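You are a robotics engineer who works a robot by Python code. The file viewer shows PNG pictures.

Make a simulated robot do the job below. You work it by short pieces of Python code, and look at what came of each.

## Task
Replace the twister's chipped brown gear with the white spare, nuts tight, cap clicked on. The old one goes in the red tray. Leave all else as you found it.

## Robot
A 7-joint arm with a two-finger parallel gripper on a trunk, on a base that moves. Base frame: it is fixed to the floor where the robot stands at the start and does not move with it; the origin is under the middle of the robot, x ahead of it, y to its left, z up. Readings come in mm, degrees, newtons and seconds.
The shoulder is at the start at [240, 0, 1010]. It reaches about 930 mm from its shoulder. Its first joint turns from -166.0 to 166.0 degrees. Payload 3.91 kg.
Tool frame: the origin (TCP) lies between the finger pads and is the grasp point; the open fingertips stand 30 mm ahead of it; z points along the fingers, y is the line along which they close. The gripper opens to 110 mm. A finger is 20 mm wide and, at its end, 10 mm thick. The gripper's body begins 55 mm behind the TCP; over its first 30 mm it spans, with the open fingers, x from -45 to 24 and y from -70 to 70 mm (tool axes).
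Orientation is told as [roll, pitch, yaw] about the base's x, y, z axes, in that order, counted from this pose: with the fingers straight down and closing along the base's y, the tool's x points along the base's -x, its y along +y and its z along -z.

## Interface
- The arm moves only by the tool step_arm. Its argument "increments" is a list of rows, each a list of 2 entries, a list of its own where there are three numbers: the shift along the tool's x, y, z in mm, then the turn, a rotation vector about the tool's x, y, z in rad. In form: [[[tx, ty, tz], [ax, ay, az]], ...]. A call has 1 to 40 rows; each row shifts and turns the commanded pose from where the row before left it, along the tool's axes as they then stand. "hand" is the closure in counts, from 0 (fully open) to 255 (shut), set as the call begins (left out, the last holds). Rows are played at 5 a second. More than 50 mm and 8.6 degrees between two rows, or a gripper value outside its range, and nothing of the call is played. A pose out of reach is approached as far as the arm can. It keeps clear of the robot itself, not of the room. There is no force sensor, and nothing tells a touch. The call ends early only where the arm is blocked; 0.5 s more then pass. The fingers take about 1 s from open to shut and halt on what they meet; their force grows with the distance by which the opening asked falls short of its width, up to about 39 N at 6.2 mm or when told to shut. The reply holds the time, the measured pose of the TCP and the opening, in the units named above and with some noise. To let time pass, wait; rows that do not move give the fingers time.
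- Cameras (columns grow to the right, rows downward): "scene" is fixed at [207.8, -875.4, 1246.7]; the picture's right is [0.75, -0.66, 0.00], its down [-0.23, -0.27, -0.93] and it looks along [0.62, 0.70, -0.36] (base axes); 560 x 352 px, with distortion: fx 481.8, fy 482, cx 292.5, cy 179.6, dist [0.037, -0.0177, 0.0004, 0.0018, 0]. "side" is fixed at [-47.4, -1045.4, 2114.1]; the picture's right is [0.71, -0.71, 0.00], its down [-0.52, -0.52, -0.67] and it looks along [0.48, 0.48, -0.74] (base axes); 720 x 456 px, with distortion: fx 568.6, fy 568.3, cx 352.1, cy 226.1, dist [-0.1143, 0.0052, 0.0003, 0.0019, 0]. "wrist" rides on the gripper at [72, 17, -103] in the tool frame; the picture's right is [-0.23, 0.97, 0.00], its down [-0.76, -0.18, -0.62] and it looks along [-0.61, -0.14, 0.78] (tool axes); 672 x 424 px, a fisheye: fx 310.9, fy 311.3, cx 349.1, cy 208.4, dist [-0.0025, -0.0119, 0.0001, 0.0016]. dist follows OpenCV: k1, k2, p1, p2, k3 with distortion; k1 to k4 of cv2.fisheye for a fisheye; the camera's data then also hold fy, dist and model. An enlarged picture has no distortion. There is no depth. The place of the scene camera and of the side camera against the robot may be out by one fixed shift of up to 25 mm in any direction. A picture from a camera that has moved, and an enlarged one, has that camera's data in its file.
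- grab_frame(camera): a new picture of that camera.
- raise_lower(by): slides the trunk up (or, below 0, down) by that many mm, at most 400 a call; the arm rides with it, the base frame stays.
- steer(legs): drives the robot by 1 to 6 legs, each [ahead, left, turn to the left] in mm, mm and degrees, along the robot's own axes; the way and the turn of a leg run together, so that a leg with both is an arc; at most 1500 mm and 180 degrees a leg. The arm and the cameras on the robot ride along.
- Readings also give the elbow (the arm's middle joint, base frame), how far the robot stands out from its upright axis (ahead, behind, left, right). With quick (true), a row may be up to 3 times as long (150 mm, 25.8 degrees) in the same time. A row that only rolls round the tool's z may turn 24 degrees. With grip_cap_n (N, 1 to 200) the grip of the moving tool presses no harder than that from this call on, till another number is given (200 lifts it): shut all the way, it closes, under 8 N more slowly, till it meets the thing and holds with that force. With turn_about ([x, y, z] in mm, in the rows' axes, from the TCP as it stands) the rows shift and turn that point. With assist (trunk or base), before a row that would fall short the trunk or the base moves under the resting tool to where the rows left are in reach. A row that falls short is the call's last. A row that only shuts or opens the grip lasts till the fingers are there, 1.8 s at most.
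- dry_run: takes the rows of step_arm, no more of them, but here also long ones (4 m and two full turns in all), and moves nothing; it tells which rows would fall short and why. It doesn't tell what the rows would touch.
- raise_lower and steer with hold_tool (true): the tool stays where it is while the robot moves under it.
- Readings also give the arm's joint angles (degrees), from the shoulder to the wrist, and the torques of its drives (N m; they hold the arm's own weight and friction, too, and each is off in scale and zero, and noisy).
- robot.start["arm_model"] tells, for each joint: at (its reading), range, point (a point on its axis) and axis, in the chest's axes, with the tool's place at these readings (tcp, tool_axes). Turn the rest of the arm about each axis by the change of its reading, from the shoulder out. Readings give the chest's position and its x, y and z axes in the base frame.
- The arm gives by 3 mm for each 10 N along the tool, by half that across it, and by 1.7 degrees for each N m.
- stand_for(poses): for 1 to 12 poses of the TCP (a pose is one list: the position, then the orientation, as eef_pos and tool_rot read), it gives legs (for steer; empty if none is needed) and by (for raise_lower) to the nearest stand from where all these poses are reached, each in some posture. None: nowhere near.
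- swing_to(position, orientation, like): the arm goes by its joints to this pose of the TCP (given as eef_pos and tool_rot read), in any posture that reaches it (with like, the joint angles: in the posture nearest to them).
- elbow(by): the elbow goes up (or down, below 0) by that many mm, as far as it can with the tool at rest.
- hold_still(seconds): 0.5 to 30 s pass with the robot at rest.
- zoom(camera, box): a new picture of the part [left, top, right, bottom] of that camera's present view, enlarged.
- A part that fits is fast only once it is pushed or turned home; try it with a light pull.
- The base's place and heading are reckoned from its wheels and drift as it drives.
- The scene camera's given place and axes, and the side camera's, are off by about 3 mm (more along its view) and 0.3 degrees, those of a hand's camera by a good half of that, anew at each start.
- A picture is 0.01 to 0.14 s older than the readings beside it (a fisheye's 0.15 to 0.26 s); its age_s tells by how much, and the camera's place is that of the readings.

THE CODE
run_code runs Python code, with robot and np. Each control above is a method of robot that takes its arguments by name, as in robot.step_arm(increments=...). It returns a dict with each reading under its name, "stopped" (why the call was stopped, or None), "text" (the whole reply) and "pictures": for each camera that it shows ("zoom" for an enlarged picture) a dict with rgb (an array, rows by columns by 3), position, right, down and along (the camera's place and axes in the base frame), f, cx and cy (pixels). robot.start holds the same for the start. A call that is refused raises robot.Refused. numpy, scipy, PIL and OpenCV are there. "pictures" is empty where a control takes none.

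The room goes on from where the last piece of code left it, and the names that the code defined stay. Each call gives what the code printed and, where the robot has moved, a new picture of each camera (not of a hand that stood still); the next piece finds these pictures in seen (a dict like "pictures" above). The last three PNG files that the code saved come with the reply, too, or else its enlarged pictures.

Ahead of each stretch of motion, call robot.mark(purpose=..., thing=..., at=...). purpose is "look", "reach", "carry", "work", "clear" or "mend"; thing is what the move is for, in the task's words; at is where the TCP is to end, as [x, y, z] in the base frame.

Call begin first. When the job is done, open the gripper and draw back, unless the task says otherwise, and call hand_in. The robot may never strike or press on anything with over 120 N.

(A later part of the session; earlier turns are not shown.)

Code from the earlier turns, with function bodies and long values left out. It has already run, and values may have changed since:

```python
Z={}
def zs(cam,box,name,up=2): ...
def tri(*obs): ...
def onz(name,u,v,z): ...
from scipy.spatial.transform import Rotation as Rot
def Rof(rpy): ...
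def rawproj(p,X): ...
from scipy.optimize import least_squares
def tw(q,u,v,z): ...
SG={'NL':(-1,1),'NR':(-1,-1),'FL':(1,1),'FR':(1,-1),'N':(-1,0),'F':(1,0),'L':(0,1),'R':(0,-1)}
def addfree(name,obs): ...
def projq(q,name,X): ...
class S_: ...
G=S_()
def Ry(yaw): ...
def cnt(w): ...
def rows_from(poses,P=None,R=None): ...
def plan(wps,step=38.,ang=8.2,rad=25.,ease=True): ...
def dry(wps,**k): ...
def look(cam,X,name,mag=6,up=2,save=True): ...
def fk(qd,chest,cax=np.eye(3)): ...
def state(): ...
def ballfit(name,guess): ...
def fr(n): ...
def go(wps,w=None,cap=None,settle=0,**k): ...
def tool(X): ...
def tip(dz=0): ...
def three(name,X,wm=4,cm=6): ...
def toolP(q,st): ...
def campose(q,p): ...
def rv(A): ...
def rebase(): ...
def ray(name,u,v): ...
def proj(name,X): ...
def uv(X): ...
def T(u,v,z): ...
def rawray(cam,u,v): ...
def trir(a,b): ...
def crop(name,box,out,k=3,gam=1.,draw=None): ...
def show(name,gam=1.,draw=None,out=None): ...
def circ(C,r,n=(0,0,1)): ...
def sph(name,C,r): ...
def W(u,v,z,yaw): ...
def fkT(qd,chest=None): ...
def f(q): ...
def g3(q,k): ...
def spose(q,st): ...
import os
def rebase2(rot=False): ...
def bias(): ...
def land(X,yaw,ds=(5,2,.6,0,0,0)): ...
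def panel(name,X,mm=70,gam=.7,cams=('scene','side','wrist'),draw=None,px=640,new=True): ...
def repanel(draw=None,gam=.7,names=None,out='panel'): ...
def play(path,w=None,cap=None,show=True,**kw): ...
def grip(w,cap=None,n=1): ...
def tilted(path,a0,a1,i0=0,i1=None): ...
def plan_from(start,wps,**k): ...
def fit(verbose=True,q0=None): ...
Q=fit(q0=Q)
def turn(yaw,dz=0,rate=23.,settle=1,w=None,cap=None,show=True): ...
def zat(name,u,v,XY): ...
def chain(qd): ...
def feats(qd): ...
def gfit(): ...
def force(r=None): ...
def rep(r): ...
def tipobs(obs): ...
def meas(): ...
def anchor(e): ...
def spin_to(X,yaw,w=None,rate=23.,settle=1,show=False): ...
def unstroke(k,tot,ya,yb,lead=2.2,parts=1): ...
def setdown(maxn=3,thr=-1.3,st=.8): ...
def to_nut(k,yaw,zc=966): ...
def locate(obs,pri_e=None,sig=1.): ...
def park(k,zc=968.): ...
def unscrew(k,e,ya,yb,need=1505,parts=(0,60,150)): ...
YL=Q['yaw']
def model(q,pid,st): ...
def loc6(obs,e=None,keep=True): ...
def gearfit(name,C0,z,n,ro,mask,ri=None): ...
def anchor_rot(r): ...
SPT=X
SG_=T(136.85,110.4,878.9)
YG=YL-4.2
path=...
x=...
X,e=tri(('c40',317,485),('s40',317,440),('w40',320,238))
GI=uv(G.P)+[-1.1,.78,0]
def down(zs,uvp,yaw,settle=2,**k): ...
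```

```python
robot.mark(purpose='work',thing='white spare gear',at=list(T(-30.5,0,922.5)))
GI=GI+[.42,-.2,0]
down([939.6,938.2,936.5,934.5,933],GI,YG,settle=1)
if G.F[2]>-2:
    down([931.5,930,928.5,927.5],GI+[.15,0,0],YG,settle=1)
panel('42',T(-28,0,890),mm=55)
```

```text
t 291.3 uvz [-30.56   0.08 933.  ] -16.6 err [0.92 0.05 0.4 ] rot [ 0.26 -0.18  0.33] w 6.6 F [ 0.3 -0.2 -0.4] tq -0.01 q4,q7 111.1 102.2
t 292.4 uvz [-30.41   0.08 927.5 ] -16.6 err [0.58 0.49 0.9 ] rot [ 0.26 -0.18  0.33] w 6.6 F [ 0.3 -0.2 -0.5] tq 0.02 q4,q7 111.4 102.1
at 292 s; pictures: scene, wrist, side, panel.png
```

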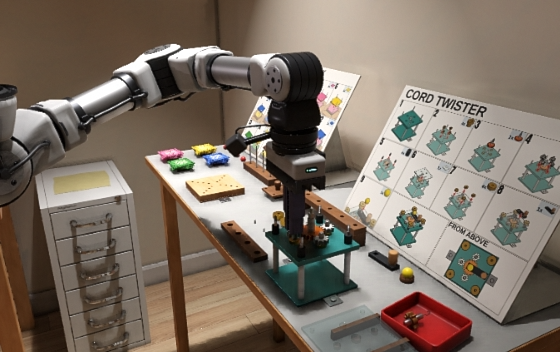

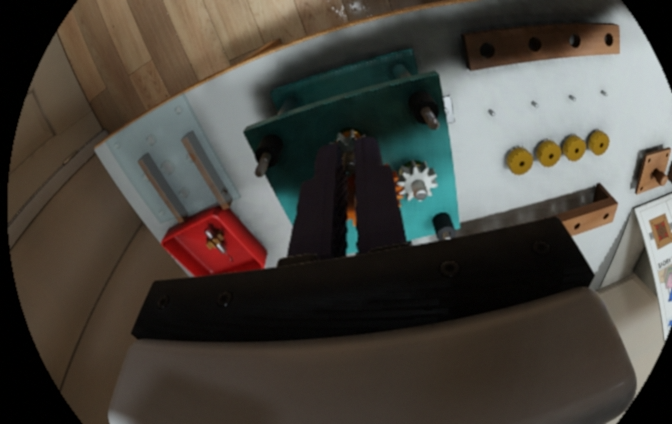

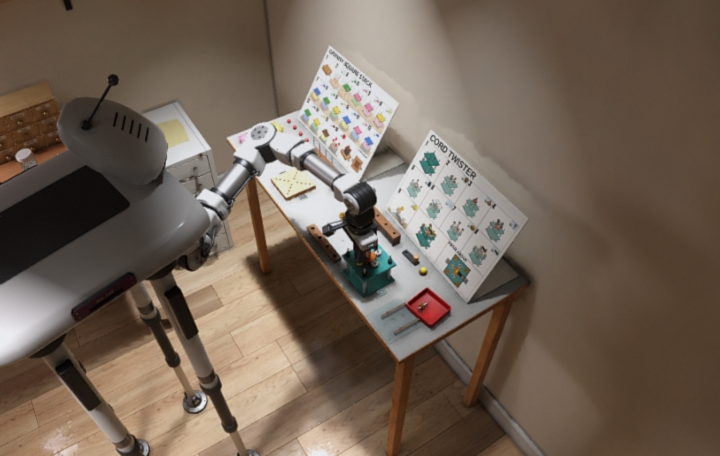

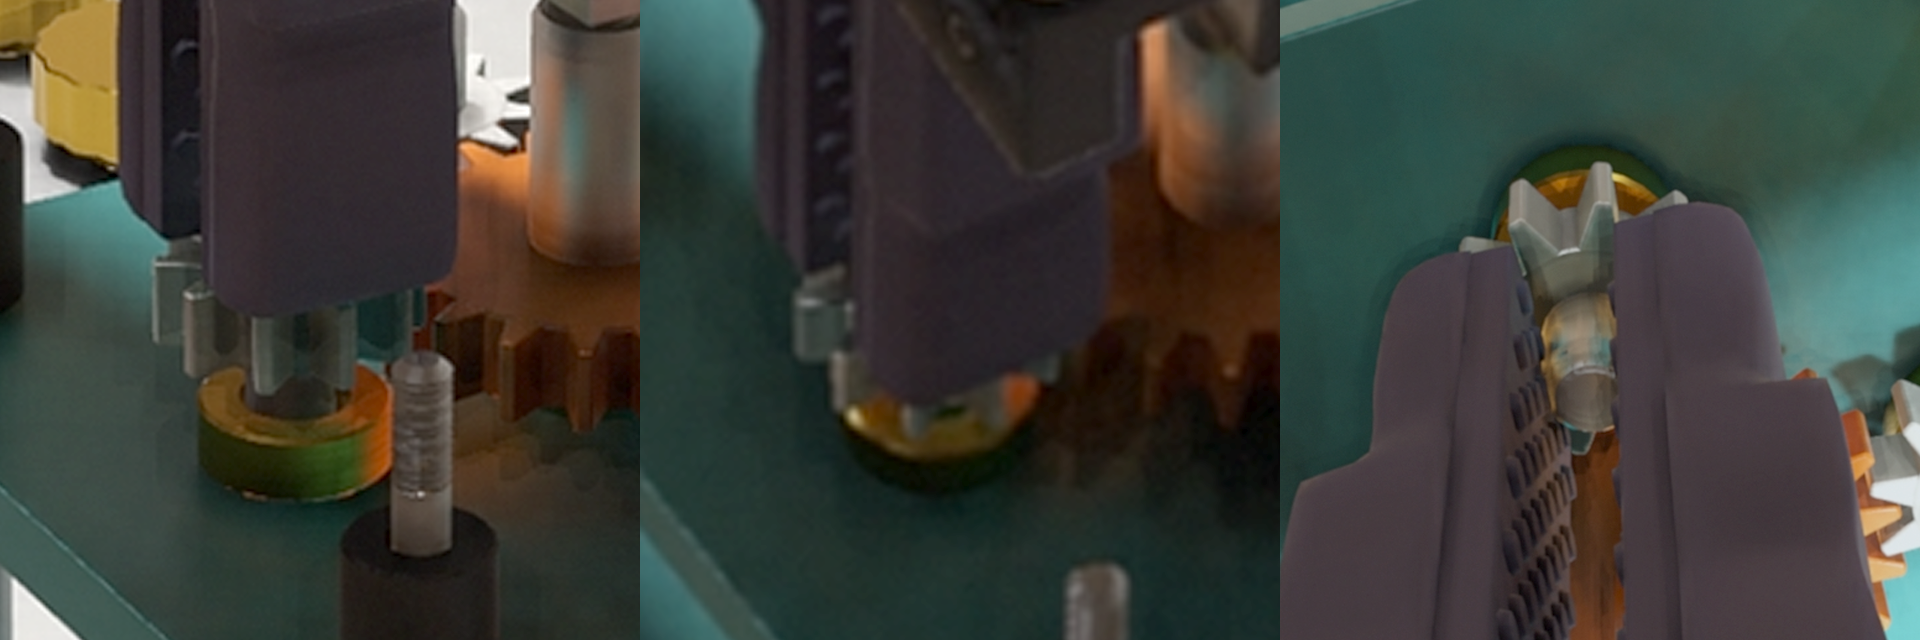

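```python
down([926,924.3,923,922.2,921.8],GI+[.3,0,0],YG,settle=1)
setdown(2,thr=-1.2,st=.9)
robot.mark(purpose='clear',thing='white spare gear',at=list(T(-30,0,965)))
grip(20,cap=200)
play([np.r_[G.P+[0,0,d],YG] for d in (3,10,22,34,40,41,41)])
panel('43',T(-18,0,890),mm=80)
```

```text
t 293.7 uvz [-30.26   0.08 921.8 ] -16.6 err [ 0.23 -0.58  2.  ] rot [ 0.26 -0.18  0.23] w 6.6 F [0.  0.1 0.4] tq 0.01 q4,q7 111.6 102.0
t 294.2 uvz [-30.26   0.08 920.9 ] -16.6 err [ 0.23 -0.58  2.7 ] rot [ 0.23 -0.28  0.33] w 6.6 F [-0.3  0.2 -1.4] tq 0.02 q4,q7 111.6 102.0
t 295.0 uvz [-30.26   0.08 920.9 ] -16.6 err [ 0.03 -0.48  1.4 ] rot [ 0.33 -0.31  0.33] w 19.6 F [ 0.1 -0.2 -0.8] tq 0.01 q4,q7 111.7 102.0
t 296.5 uvz [-30.26   0.08 961.9 ] -16.6 err [-0.27  0.52  0.7 ] rot [ 0.33 -0.31  0.23] w 19.6 F [ 0.3 -0.2 -0.1] tq -0.01 q4,q7 109.3 102.9
at 297 s; pictures: scene, wrist, side, panel.png
```

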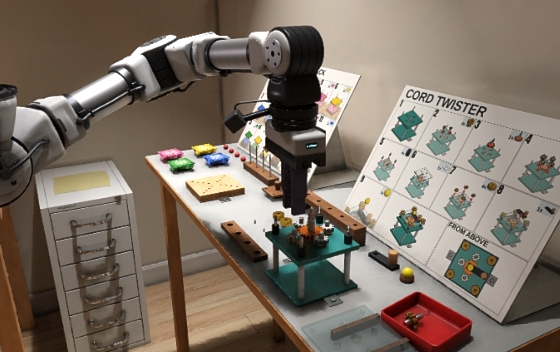

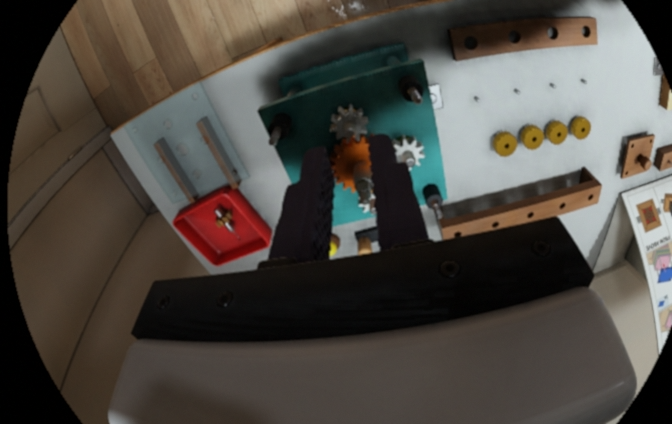

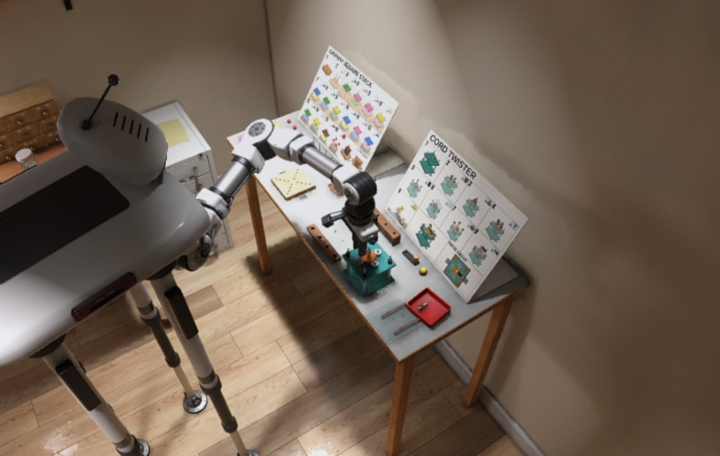

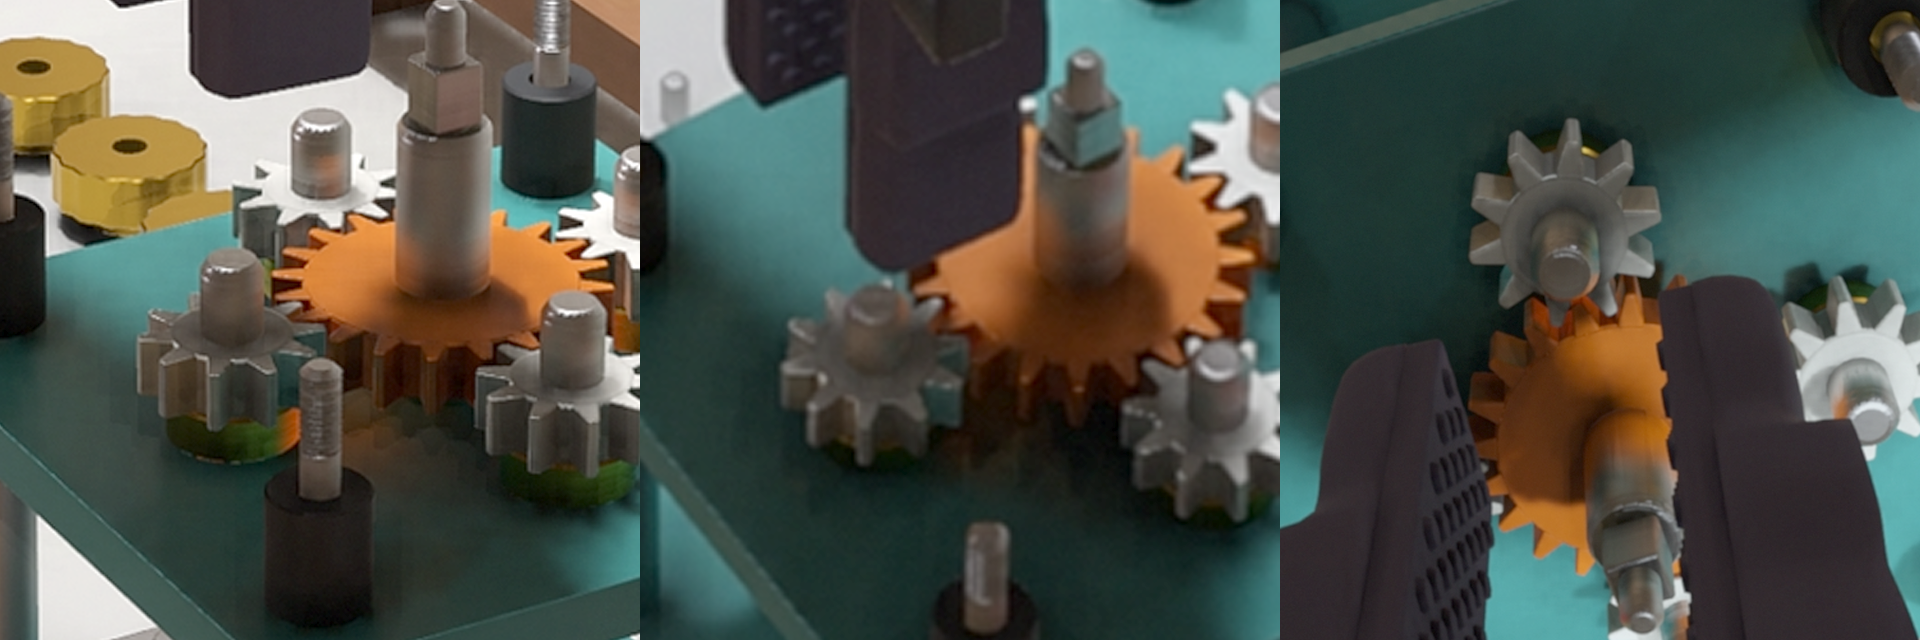

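```python
X,e=tri(('c43',231,260),('s43',236,299),('w43',285,263));print('new shaft top',uv(X),e)
X,e=tri(('c43',574,303),('s43',577,360));print('R shaft top',uv(X),e)
anchor_rot([.14,-.15,.17]);anchor(np.array([.1,0,.8]))
robot.mark(purpose='reach',thing='clear lid',at=list(T(-32,-170,838.3)))
path=plan([W(-32,-170,962,YL),W(-32,-170,862,YL)],rad=45)[:-1]+land(T(-32,-170,856),YL,(2.5,.6,0,0,0,0))
play(path,w=110);print(meas())
state();look('wrist',T(-44,-170,817),'w44',mag=2.4);look('side',T(-32,-170,820),'s44',save=False);crop('s44',[380,130,1080,760],'s44c',1)
```

```text
new shaft top [-30.93  -0.16 901.77] [0.3, 0.8, 0.6]
R shaft top [  0.3  -29.94 901.07] [0.1, 0.1]
t 299.6 uvz [ -32. -170.  856.] -12.4 err [-0.56  0.13  0.1 ] rot [-0.03  0.31  0.23] w 109.9 F [0.1 0.1 0.8] tq 0.01 q4,q7 93.0 91.3
[-0.73  0.36 -0.11]
at 300 s; pictures: scene, wrist, side, w44.png, s44c.png
```

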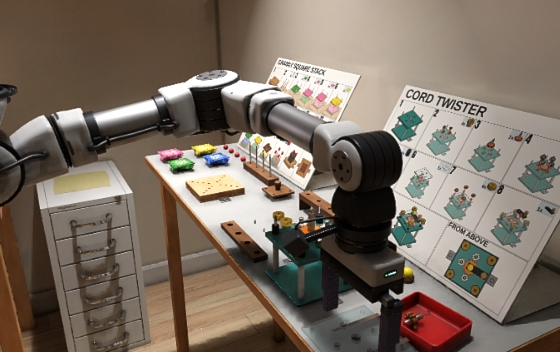

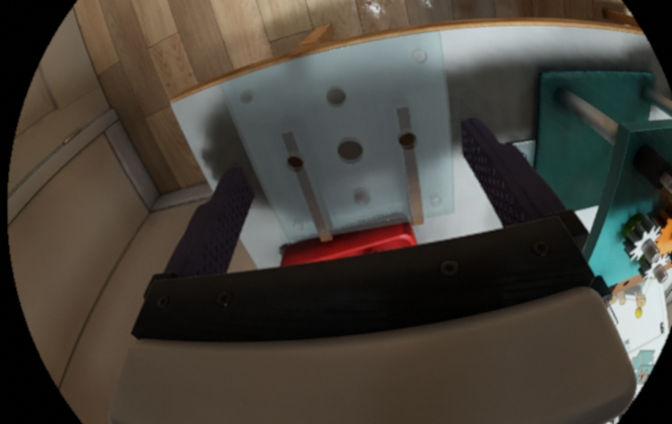

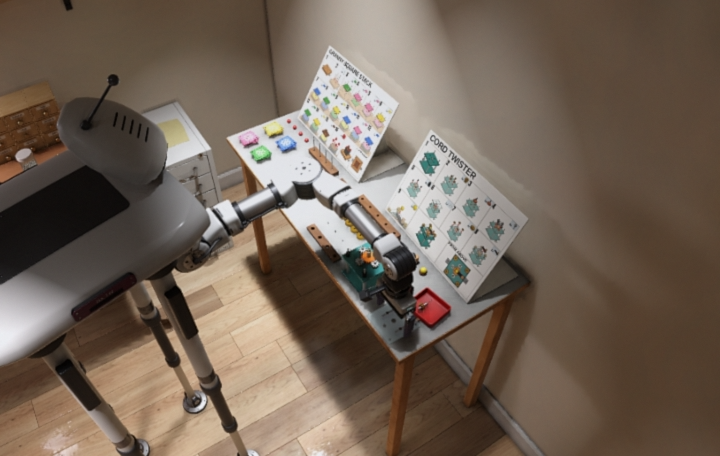

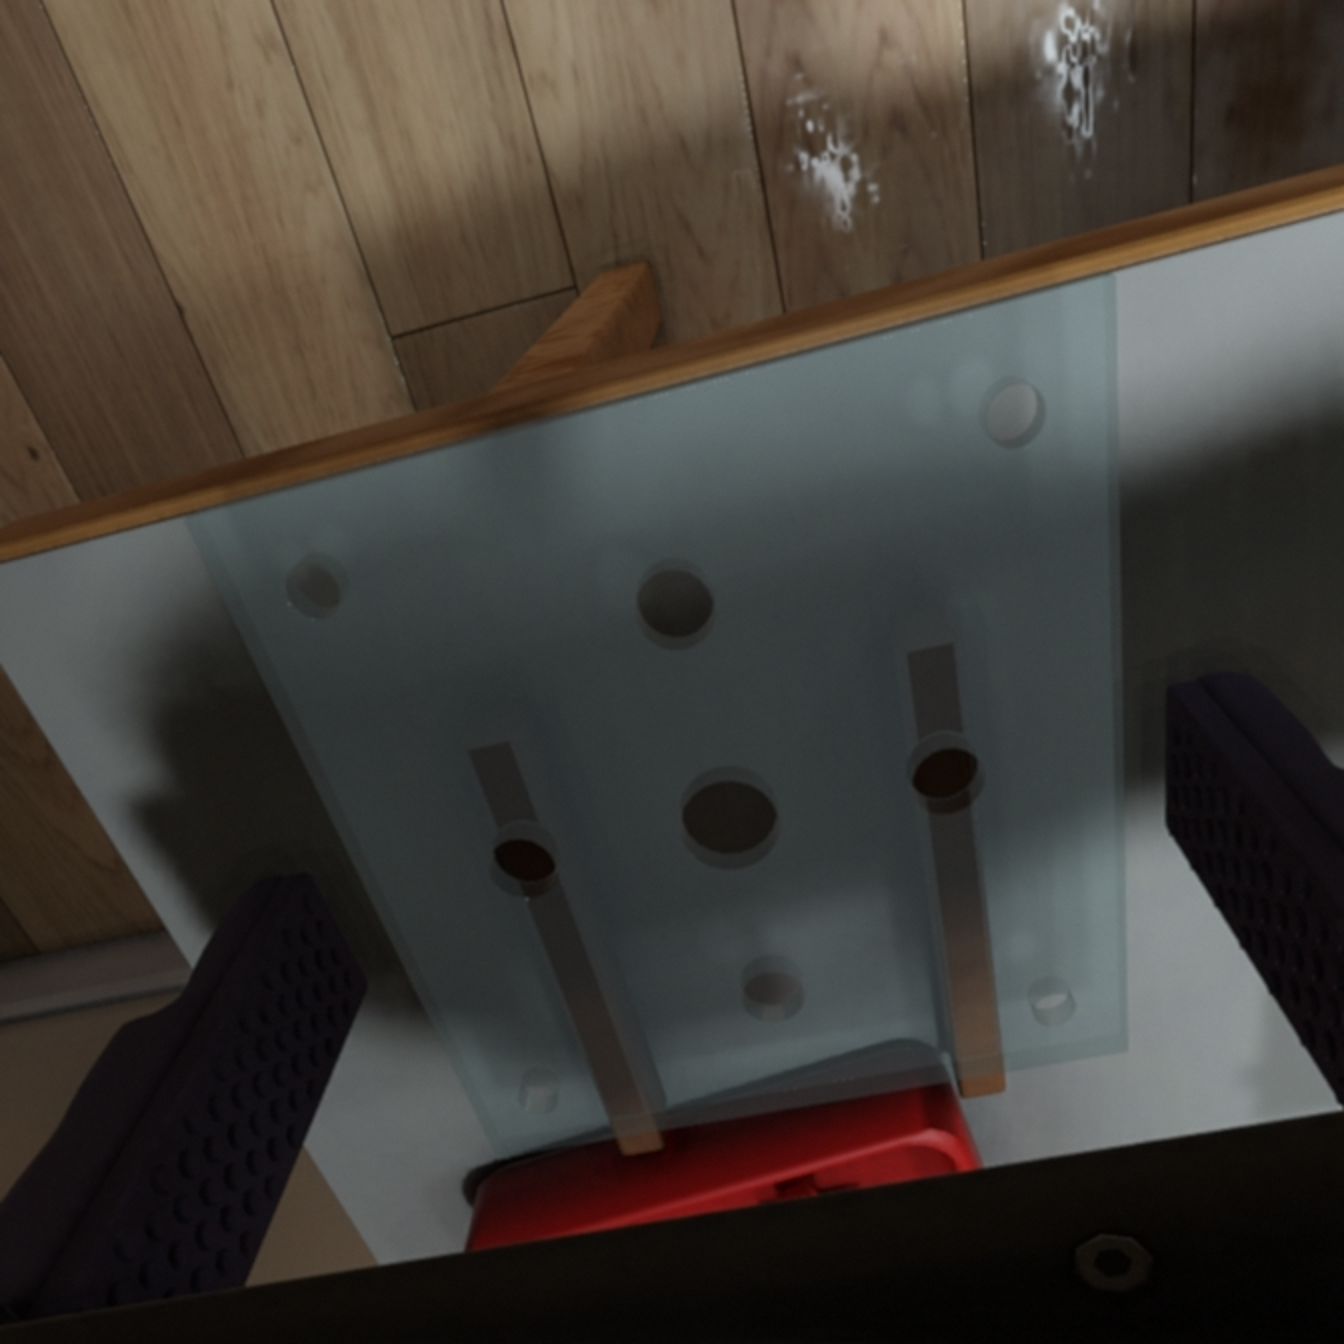

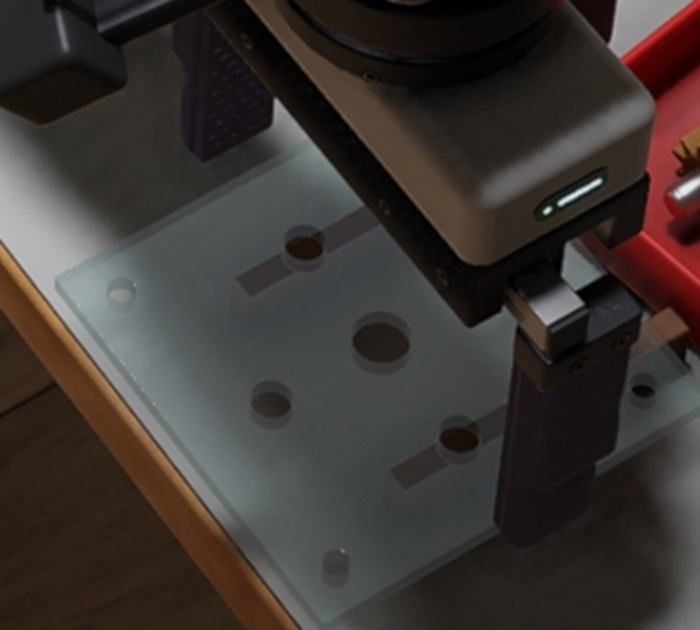

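```python
print(zat('c43',231,260,T(-30.6,0,0)),zat('c34',281,286,T(-30.6,0,0)))
LP={'C':(0,0,0)}
for k,(a,b) in SG.items():
    LP[k]=(a*(42.05 if len(k)==2 else 30),b*(42.05 if len(k)==2 else 30),0)
    if len(k)==2: LP['t'+k]=(a*53.05,b*53.05,2.3);LP['b'+k]=(a*53.05,b*53.05,-2.3)
def lidpose(obs,X0):
    Rt=Rot.from_euler('z',Q['yaw'],degrees=True).as_matrix()
    def f(x):
        R=Rt@Rot.from_rotvec(np.radians(x[3:])).as_matrix()
        return np.concatenate([(proj(n,x[:3]+R@LP[k])-(u,v))/max(1.2,.6*Z[n]['up']*Z[n].get('sig',1)) for n,u,v,k in obs])
    o=least_squares(f,np.r_[X0,0,0,0],loss='soft_l1');x=o.x
    R=Rt@Rot.from_rotvec(np.radians(x[3:])).as_matrix();P,Rh=spose(Q,Z[obs[0][0]]['st'])
    print('lid mid-plane centre',uv(x[:3]),'rot about u,v,z',x[3:],'| from the hand',Rt.T@(x[:3]-P),'rot',rv(Rt.T@R@Rt.T@Ry(YL)@Rh.T@Rt),'res',np.round(o.fun,1))
    return x
xl=lidpose([('w44',675,603,'N'),('w44',729,817,'C'),('w44',945,772,'L'),('w44',524,859,'R'),('w44',772,988,'F'),('w44',1013,411,'NL'),('w44',317,585,'NR'),('w44',1051,1000,'FL'),('w44',538,1090,'FR'),('w44',1128,1050,'tFL')],T(-32,-170,815))
```

```text
(np.float64(901.3), 0.08) (np.float64(901.0), -0.05)
lid mid-plane centre [ -31.87 -170.51  816.63] rot about u,v,z [-0.05 -0.25 -0.17] | from the hand [  0.16  -0.35 -39.37] rot [-0.03 -0.32 -0.21] res [ 0.2  0.3  0.   0.3 -0.   0.6  0.2  0.5 -0.1 -0.4 -0.3 -0.2 -0.2 -1.1
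 -0.  -0.2  0.6  0.1 -0.2  0.1]
at 300 s; pictures: none, as the robot has not moved
```

```python
go([W(-31.85,-170.35,839.8,YL)],step=6,settle=1)
robot.mark(purpose='carry',thing='clear lid',at=list(T(0,0,918.2)))
grip(0,cap=22)
P=uv(G.P)
path=[np.r_[G.P+[0,0,d],YL] for d in (2,7,18)]
path+=plan_from(path[-1],[W(P[0],P[1],972,YL),W(0,0,978,YL),W(0,0,960,YL)],rad=30)[1:-1]+land(T(0,0,958),YL,(1,0,0,0,0))
print(np.array([np.r_[uv(p[:3]),p[3:]] for p in path]))
play(path);print(meas())
panel('45',T(0,0,920),mm=130,px=800,cams=('scene','side'))
look('wrist',T(-12,0,915),'w45t',mag=2.3)
```

```text
t 301.1 uvz [ -31.85 -170.35  839.8 ] -12.4 err [-0.54  0.01 -0.2 ] rot [-0.03  0.31  0.23] w 109.9 F [ 0.1  0.1 -0. ] tq 0.00 q4,q7 93.0 91.3
t 302.1 uvz [ -31.85 -170.35  839.8 ] -12.4 err [-0.64  0.11 -0.3 ] rot [-0.03  0.31  0.23] w 105.2 F [ 0.1 -0.   0.4] tq 0.01 q4,q7 93.0 91.3
[[ -31.85 -170.35  841.8   -12.43]
 [ -31.85 -170.35  846.8   -12.43]
 [ -31.85 -170.35  857.8   -12.43]
 [ -31.85 -170.35  894.76  -12.43]
 [ -31.85 -170.35  929.96  -12.43]
 [ -30.63 -163.8   963.66  -12.43]
 [ -24.63 -131.76  973.36  -12.43]
 [ -18.17  -97.18  974.58  -12.43]
 [ -11.7   -62.6   975.8   -12.43]
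 [  -5.24  -28.02  976.99  -12.43]
 [  -0.76   -4.05  974.64  -12.43]
 [   0.      0.    964.22  -12.43]
 [   0.      0.    959.    -12.43]
 [   0.      0.    958.    -12.43]
 [   0.      0.    958.    -12.43]
 [   0.      0.    958.    -12.43]
 [   0.      0.    958.    -12.43]]
t 305.6 uvz [  0.   0. 958.] -12.4 err [-0.31  1.01 -0.2 ] rot [-0.03  0.31  0.23] w 105.2 F [0.2 0.  1.5] tq 0.01 q4,q7 103.7 103.1
[-0.68  0.78  0.45]
at 306 s; pictures: scene, wrist, side, panel.png, w45t.png
```

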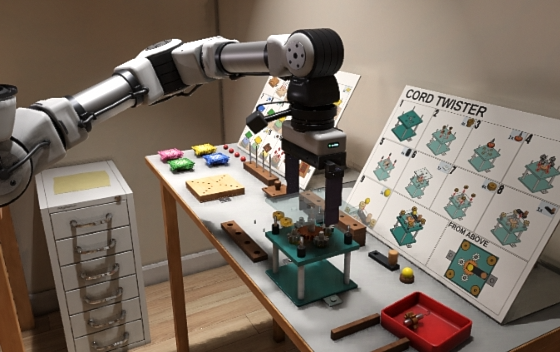

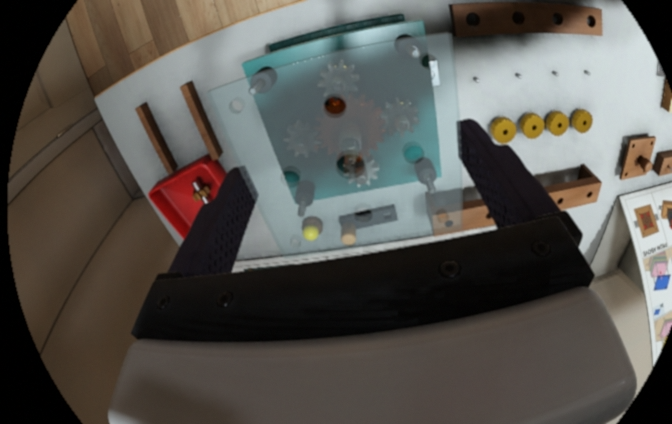

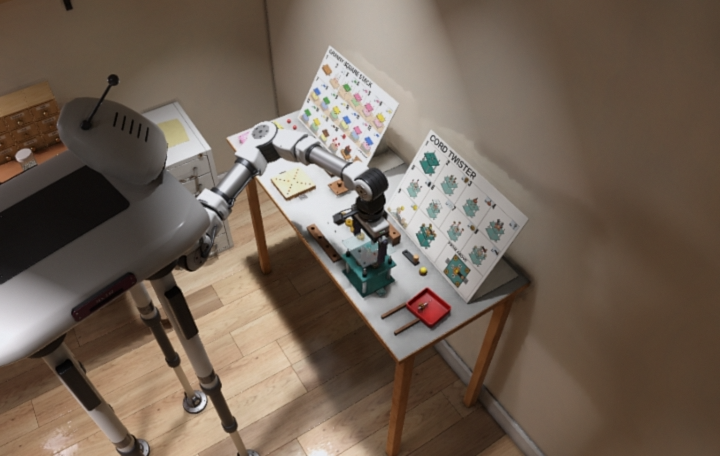

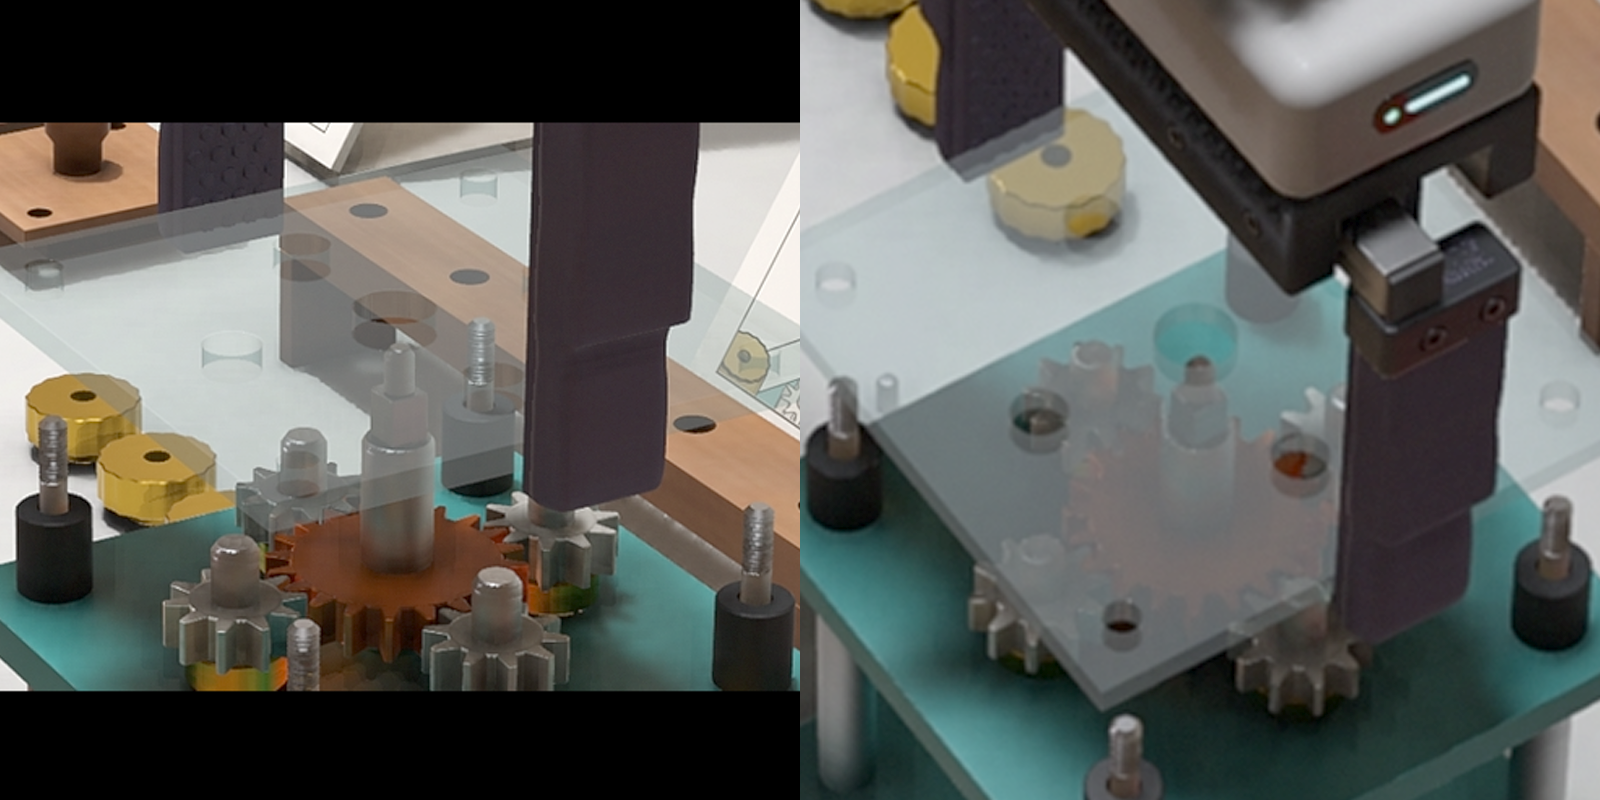

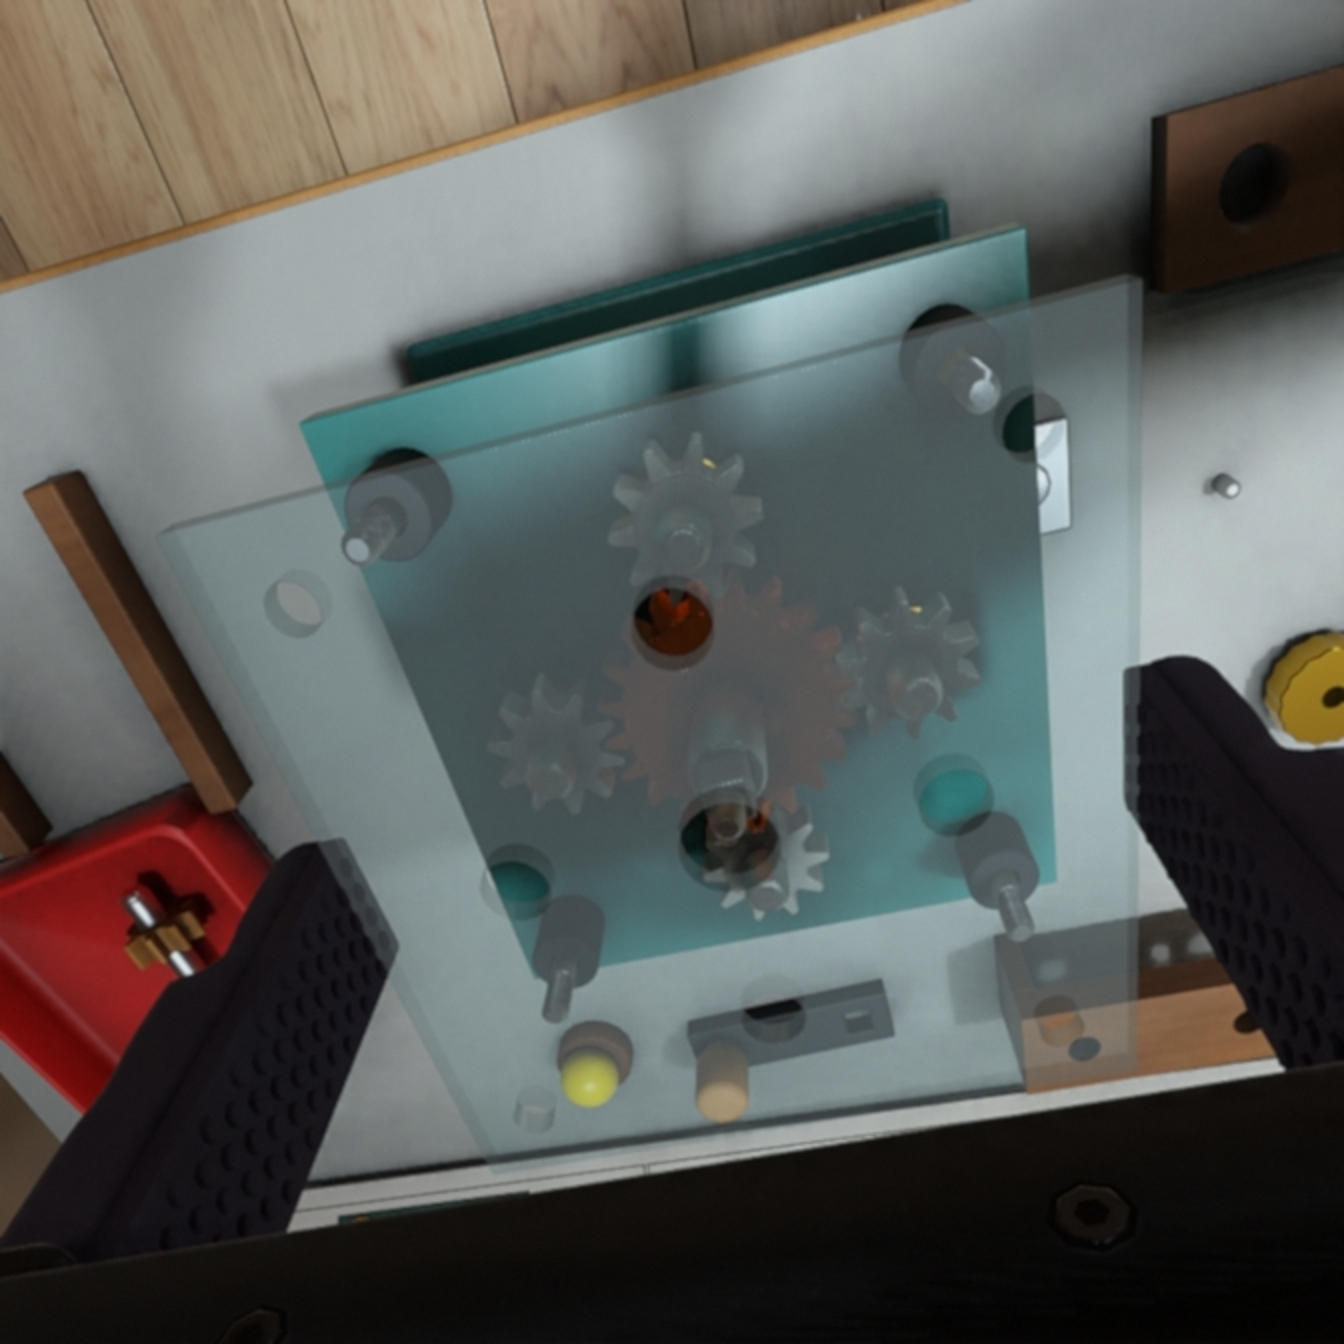

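```python
x=loc6([('w45t',981,395,'stud:NL'),('w45t',356,550,'stud:NR'),('w45t',1021,933,'stud:FL'),('w45t',553,1016,'stud:FR'),('w45t',1025,230,'plt:NL'),('w45t',300,424,'plt:NR'),('w45t',1056,881,'plt:FL'),
 ('c45',528,492,'tip:1:-1'),('c45',185,256,'tip:1:1')])
xl=lidpose([('w45t',674,622,'N'),('w45t',729,840,'C'),('w45t',953,795,'L'),('w45t',517,882,'R'),('w45t',774,1011,'F'),('w45t',1031,425,'NL'),('w45t',298,604,'NR'),('w45t',1061,1020,'FL'),('w45t',535,1109,'FR'),('w45t',1141,280,'tNL'),('w45t',160,534,'tNR'),
 ('c45',232,354,'N'),('c45',394,318,'C'),('c45',43,274,'NL'),('c45',478,186,'FL'),('s45',395,342,'C'),('s45',238,419,'N'),('s45',322,624,'NR'),('s45',35,283,'NL'),('s45',759,403,'FR'),('s45',500,466,'R')],T(0,0,935))
for k,p in dict(N=(684,544),L=(920,696),F=(767,899),R=(549,783)).items(): print(k,uv(onz('w45t',*p,901.3)))
print('pin',uv(onz('w45t',731,828,929.4)))
```

```text
hand offset [-0.55  0.71 -0.25 -0.02  0.4   0.2 ] res [-0.2 -0.4  1.4  0.2 -0.6 -0.5  1.   0.   0.1 -1.5 -0.6 -0.  -0.2  0.9
 -3.3  1.3 -1.2 -0.7]
lid mid-plane centre [ -1.2    0.56 934.3 ] rot about u,v,z [ 0.15  0.1  -0.02] | from the hand [ -0.52  -0.02 -23.45] rot [ 0.26 -0.29 -0.21] res [-0.4  2.5  0.4  1.1  0.4  1.9  1.1  0.8 -0.7 -1.  -0.7  1.2  0.6  0.2
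 -1.6  2.3  0.3  0.1  3.5 -0.1 -4.3  1.4 -1.8  1.4 -1.3  0.9 -0.7  3.2
 -1.3 -0.3 -1.1  0.9 -0.4  1.  -1.6  1.1 -0.8  0.1 -1.4  0.9 -1.5 -0.8]
N [-31.06   0.72 901.3 ]
L [ -1.05  30.78 901.3 ]
F [ 30.36   0.23 901.3 ]
R [  0.34 -29.99 901.3 ]
pin [ -0.44   0.61 929.4 ]
at 306 s; pictures: none, as the robot has not moved
```

```python
LI=uv(G.P)+[1.05,-.55,0]
down([957,954,950,946,943,941.5],LI,YL,settle=3)
panel('46',T(0,0,910),mm=130,px=800,cams=('scene','side'))
look('wrist',T(-12,0,905),'w46t',mag=2.3)
```

```text
t 307.5 uvz [  1.05  -0.55 941.5 ] -12.4 err [ 0.69 -0.13  1.  ] rot [-0.03  0.31  0.23] w 105.2 F [ 0.1 -0.   0.5] tq 0.03 q4,q7 104.4 102.9
at 308 s; pictures: scene, wrist, side, panel.png, w46t.png
```

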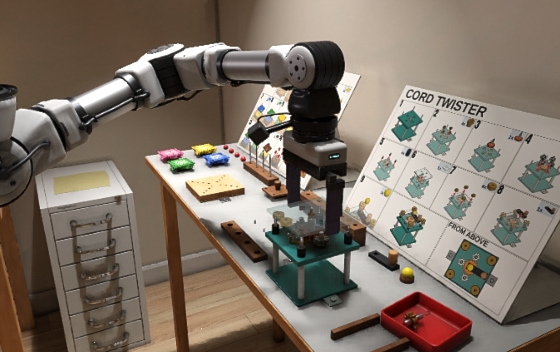

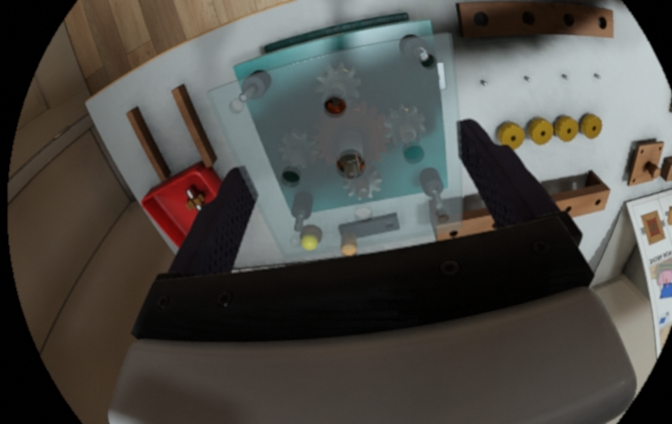

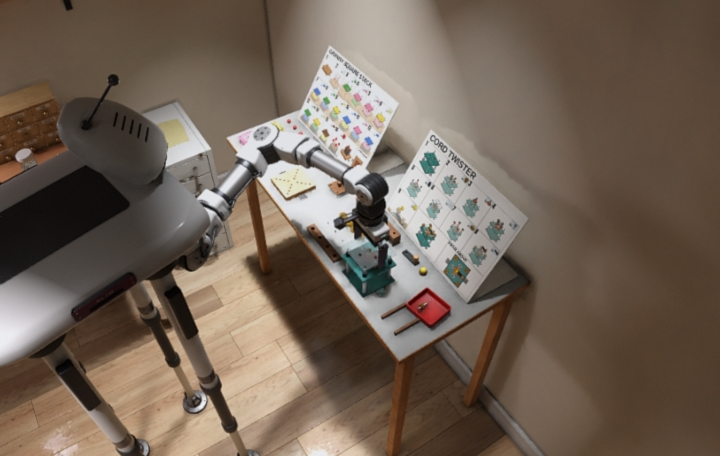

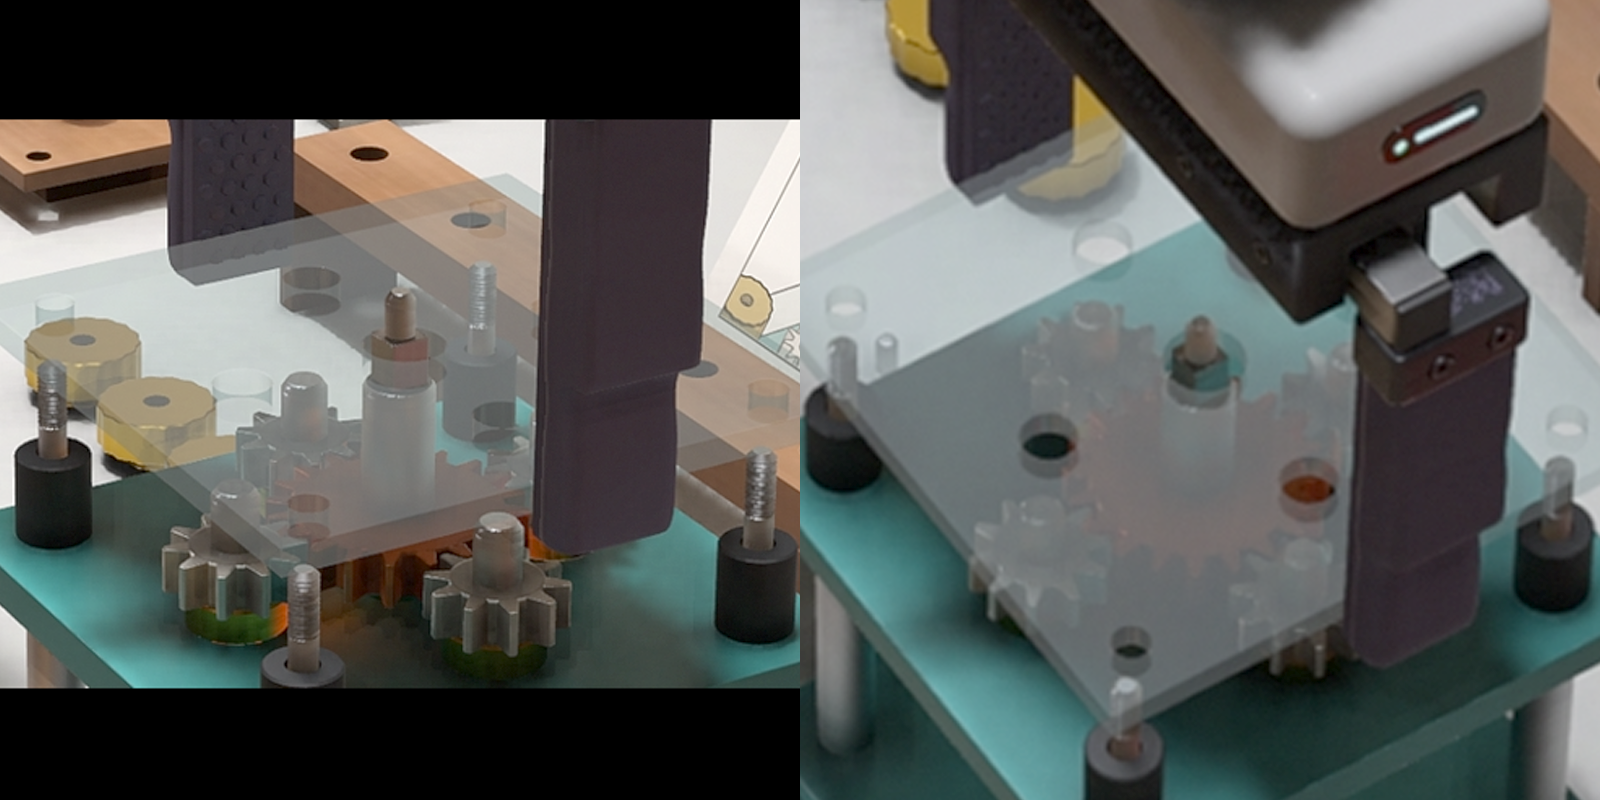

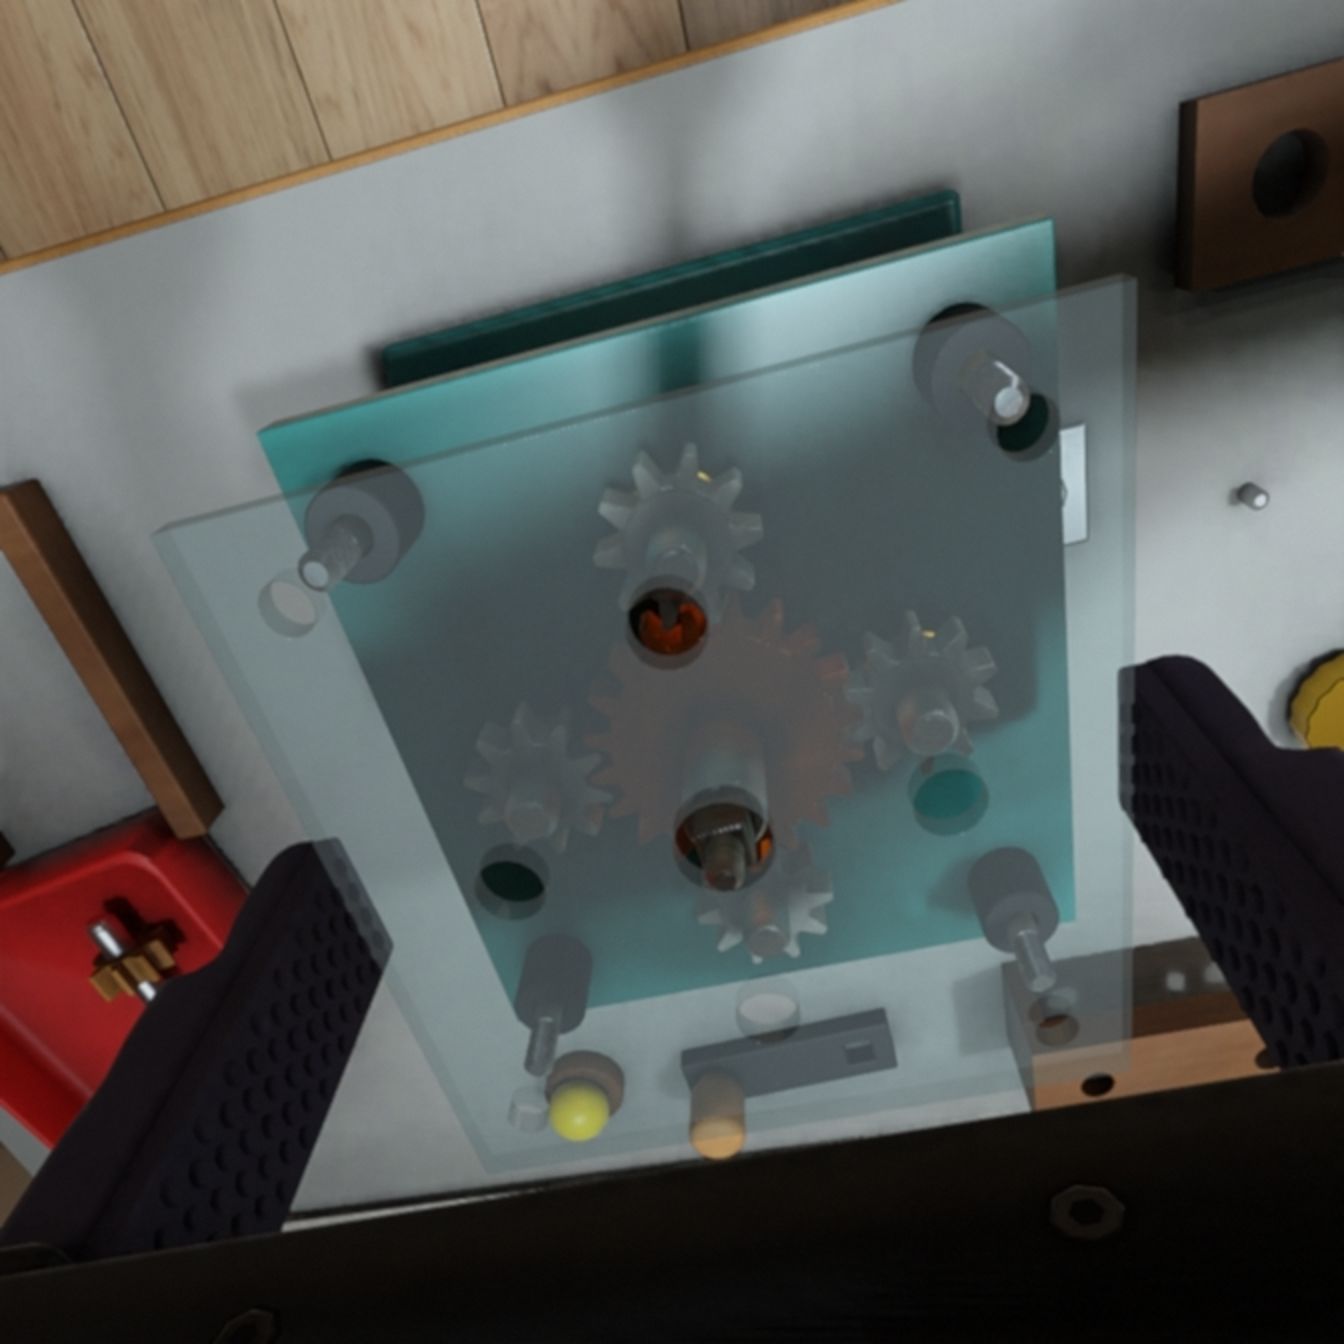

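```python
x=loc6([('w46t',1009,402,'stud:NL'),('w46t',315,574,'stud:NR'),('w46t',1043,981,'stud:FL'),('w46t',536,1068,'stud:FR'),('w46t',1054,220,'plt:NL'),('w46t',257,434,'plt:NR'),('w46t',1075,920,'plt:FL'),
 ('c46',533,534,'tip:1:-1'),('c46',195,287,'tip:1:1')])
xl=lidpose([('w46t',668,622,'N'),('w46t',724,840,'C'),('w46t',948,794,'L'),('w46t',512,882,'R'),('w46t',768,1011,'F'),('w46t',1025,425,'NL'),('w46t',292,603,'NR'),('w46t',1054,1020,'FL'),('w46t',528,1109,'FR'),('w46t',1136,280,'tNL'),('w46t',154,534,'tNR'),
 ('c46',242,396,'N'),('c46',404,359,'C'),('c46',54,315,'NL'),('c46',488,220,'FL'),('c46',308,517,'NR'),('c46',768,401,'FR'),('s46',249,444,'N'),('s46',331,649,'NR'),('s46',46,307,'NL'),('s46',767,427,'FR'),('s46',509,488,'R')],T(0,0,918))
c=uv(xl[:3]);LI=LI-[.7*(c[0]+.1),.7*(c[1]-.1),0];dz=c[2]-2.3-(G.P[2]-25.5);print(LI,dz)
robot.mark(purpose='work',thing='clear lid',at=list(T(0,0,918.2)))
down([940.8,939,937,935,933,931.5,930],LI,YL,settle=1)
if G.F[2]>-2: down([928.3,926.5,924.8,923],LI,YL,settle=1)
panel('47',T(0,0,900),mm=130,px=800,cams=('scene','wrist'))
```

```text
hand offset [-0.04  0.31 -0.13 -0.04  0.36  0.16] res [-0.7  0.3  1.3  0.1 -1.3  0.4  1.8  0.4 -0.5 -2.1 -0.  -0.8  0.5  0.
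 -0.   1.  -0.6 -0.4]
lid mid-plane centre [  0.54  -0.26 917.51] rot about u,v,z [-0.24 -0.03 -0.12] | from the hand [ -0.41  -0.   -23.85] rot [-0.12 -0.37 -0.28] res [ 0.5  1.4  0.1 -0.1 -0.5  1.1  0.9 -0.  -0.4 -2.2 -0.9  0.4  1.8  0.3
 -1.2  0.4  1.4 -0.2  1.8 -0.3 -3.1  0.6 -0.2 -0.1 -0.2 -1.4  0.5  1.1
 -0.5 -0.7 -0.5 -0.3 -0.2 -0.7 -0.1  1.7 -0.5  1.6 -0.1  1.9 -0.4  1.5
 -0.6  1.4]
[  0.6  -0.3 958. ] -0.7880949097706207
t 309.3 uvz [  0.6  -0.3 930. ] -12.4 err [ 0.67 -0.07  0.4 ] rot [0.06 0.29 0.23] w 105.2 F [ 0.2 -0.2  0.8] tq 0.00 q4,q7 105.2 102.6
t 310.3 uvz [  0.6  -0.3 923. ] -12.4 err [-0.33  1.13 -0.9 ] rot [-0.11  0.43  0.03] w 105.2 F [0.5 0.6 0.4] tq 0.02 q4,q7 105.7 102.5
at 310 s; pictures: scene, wrist, side, panel.png
```

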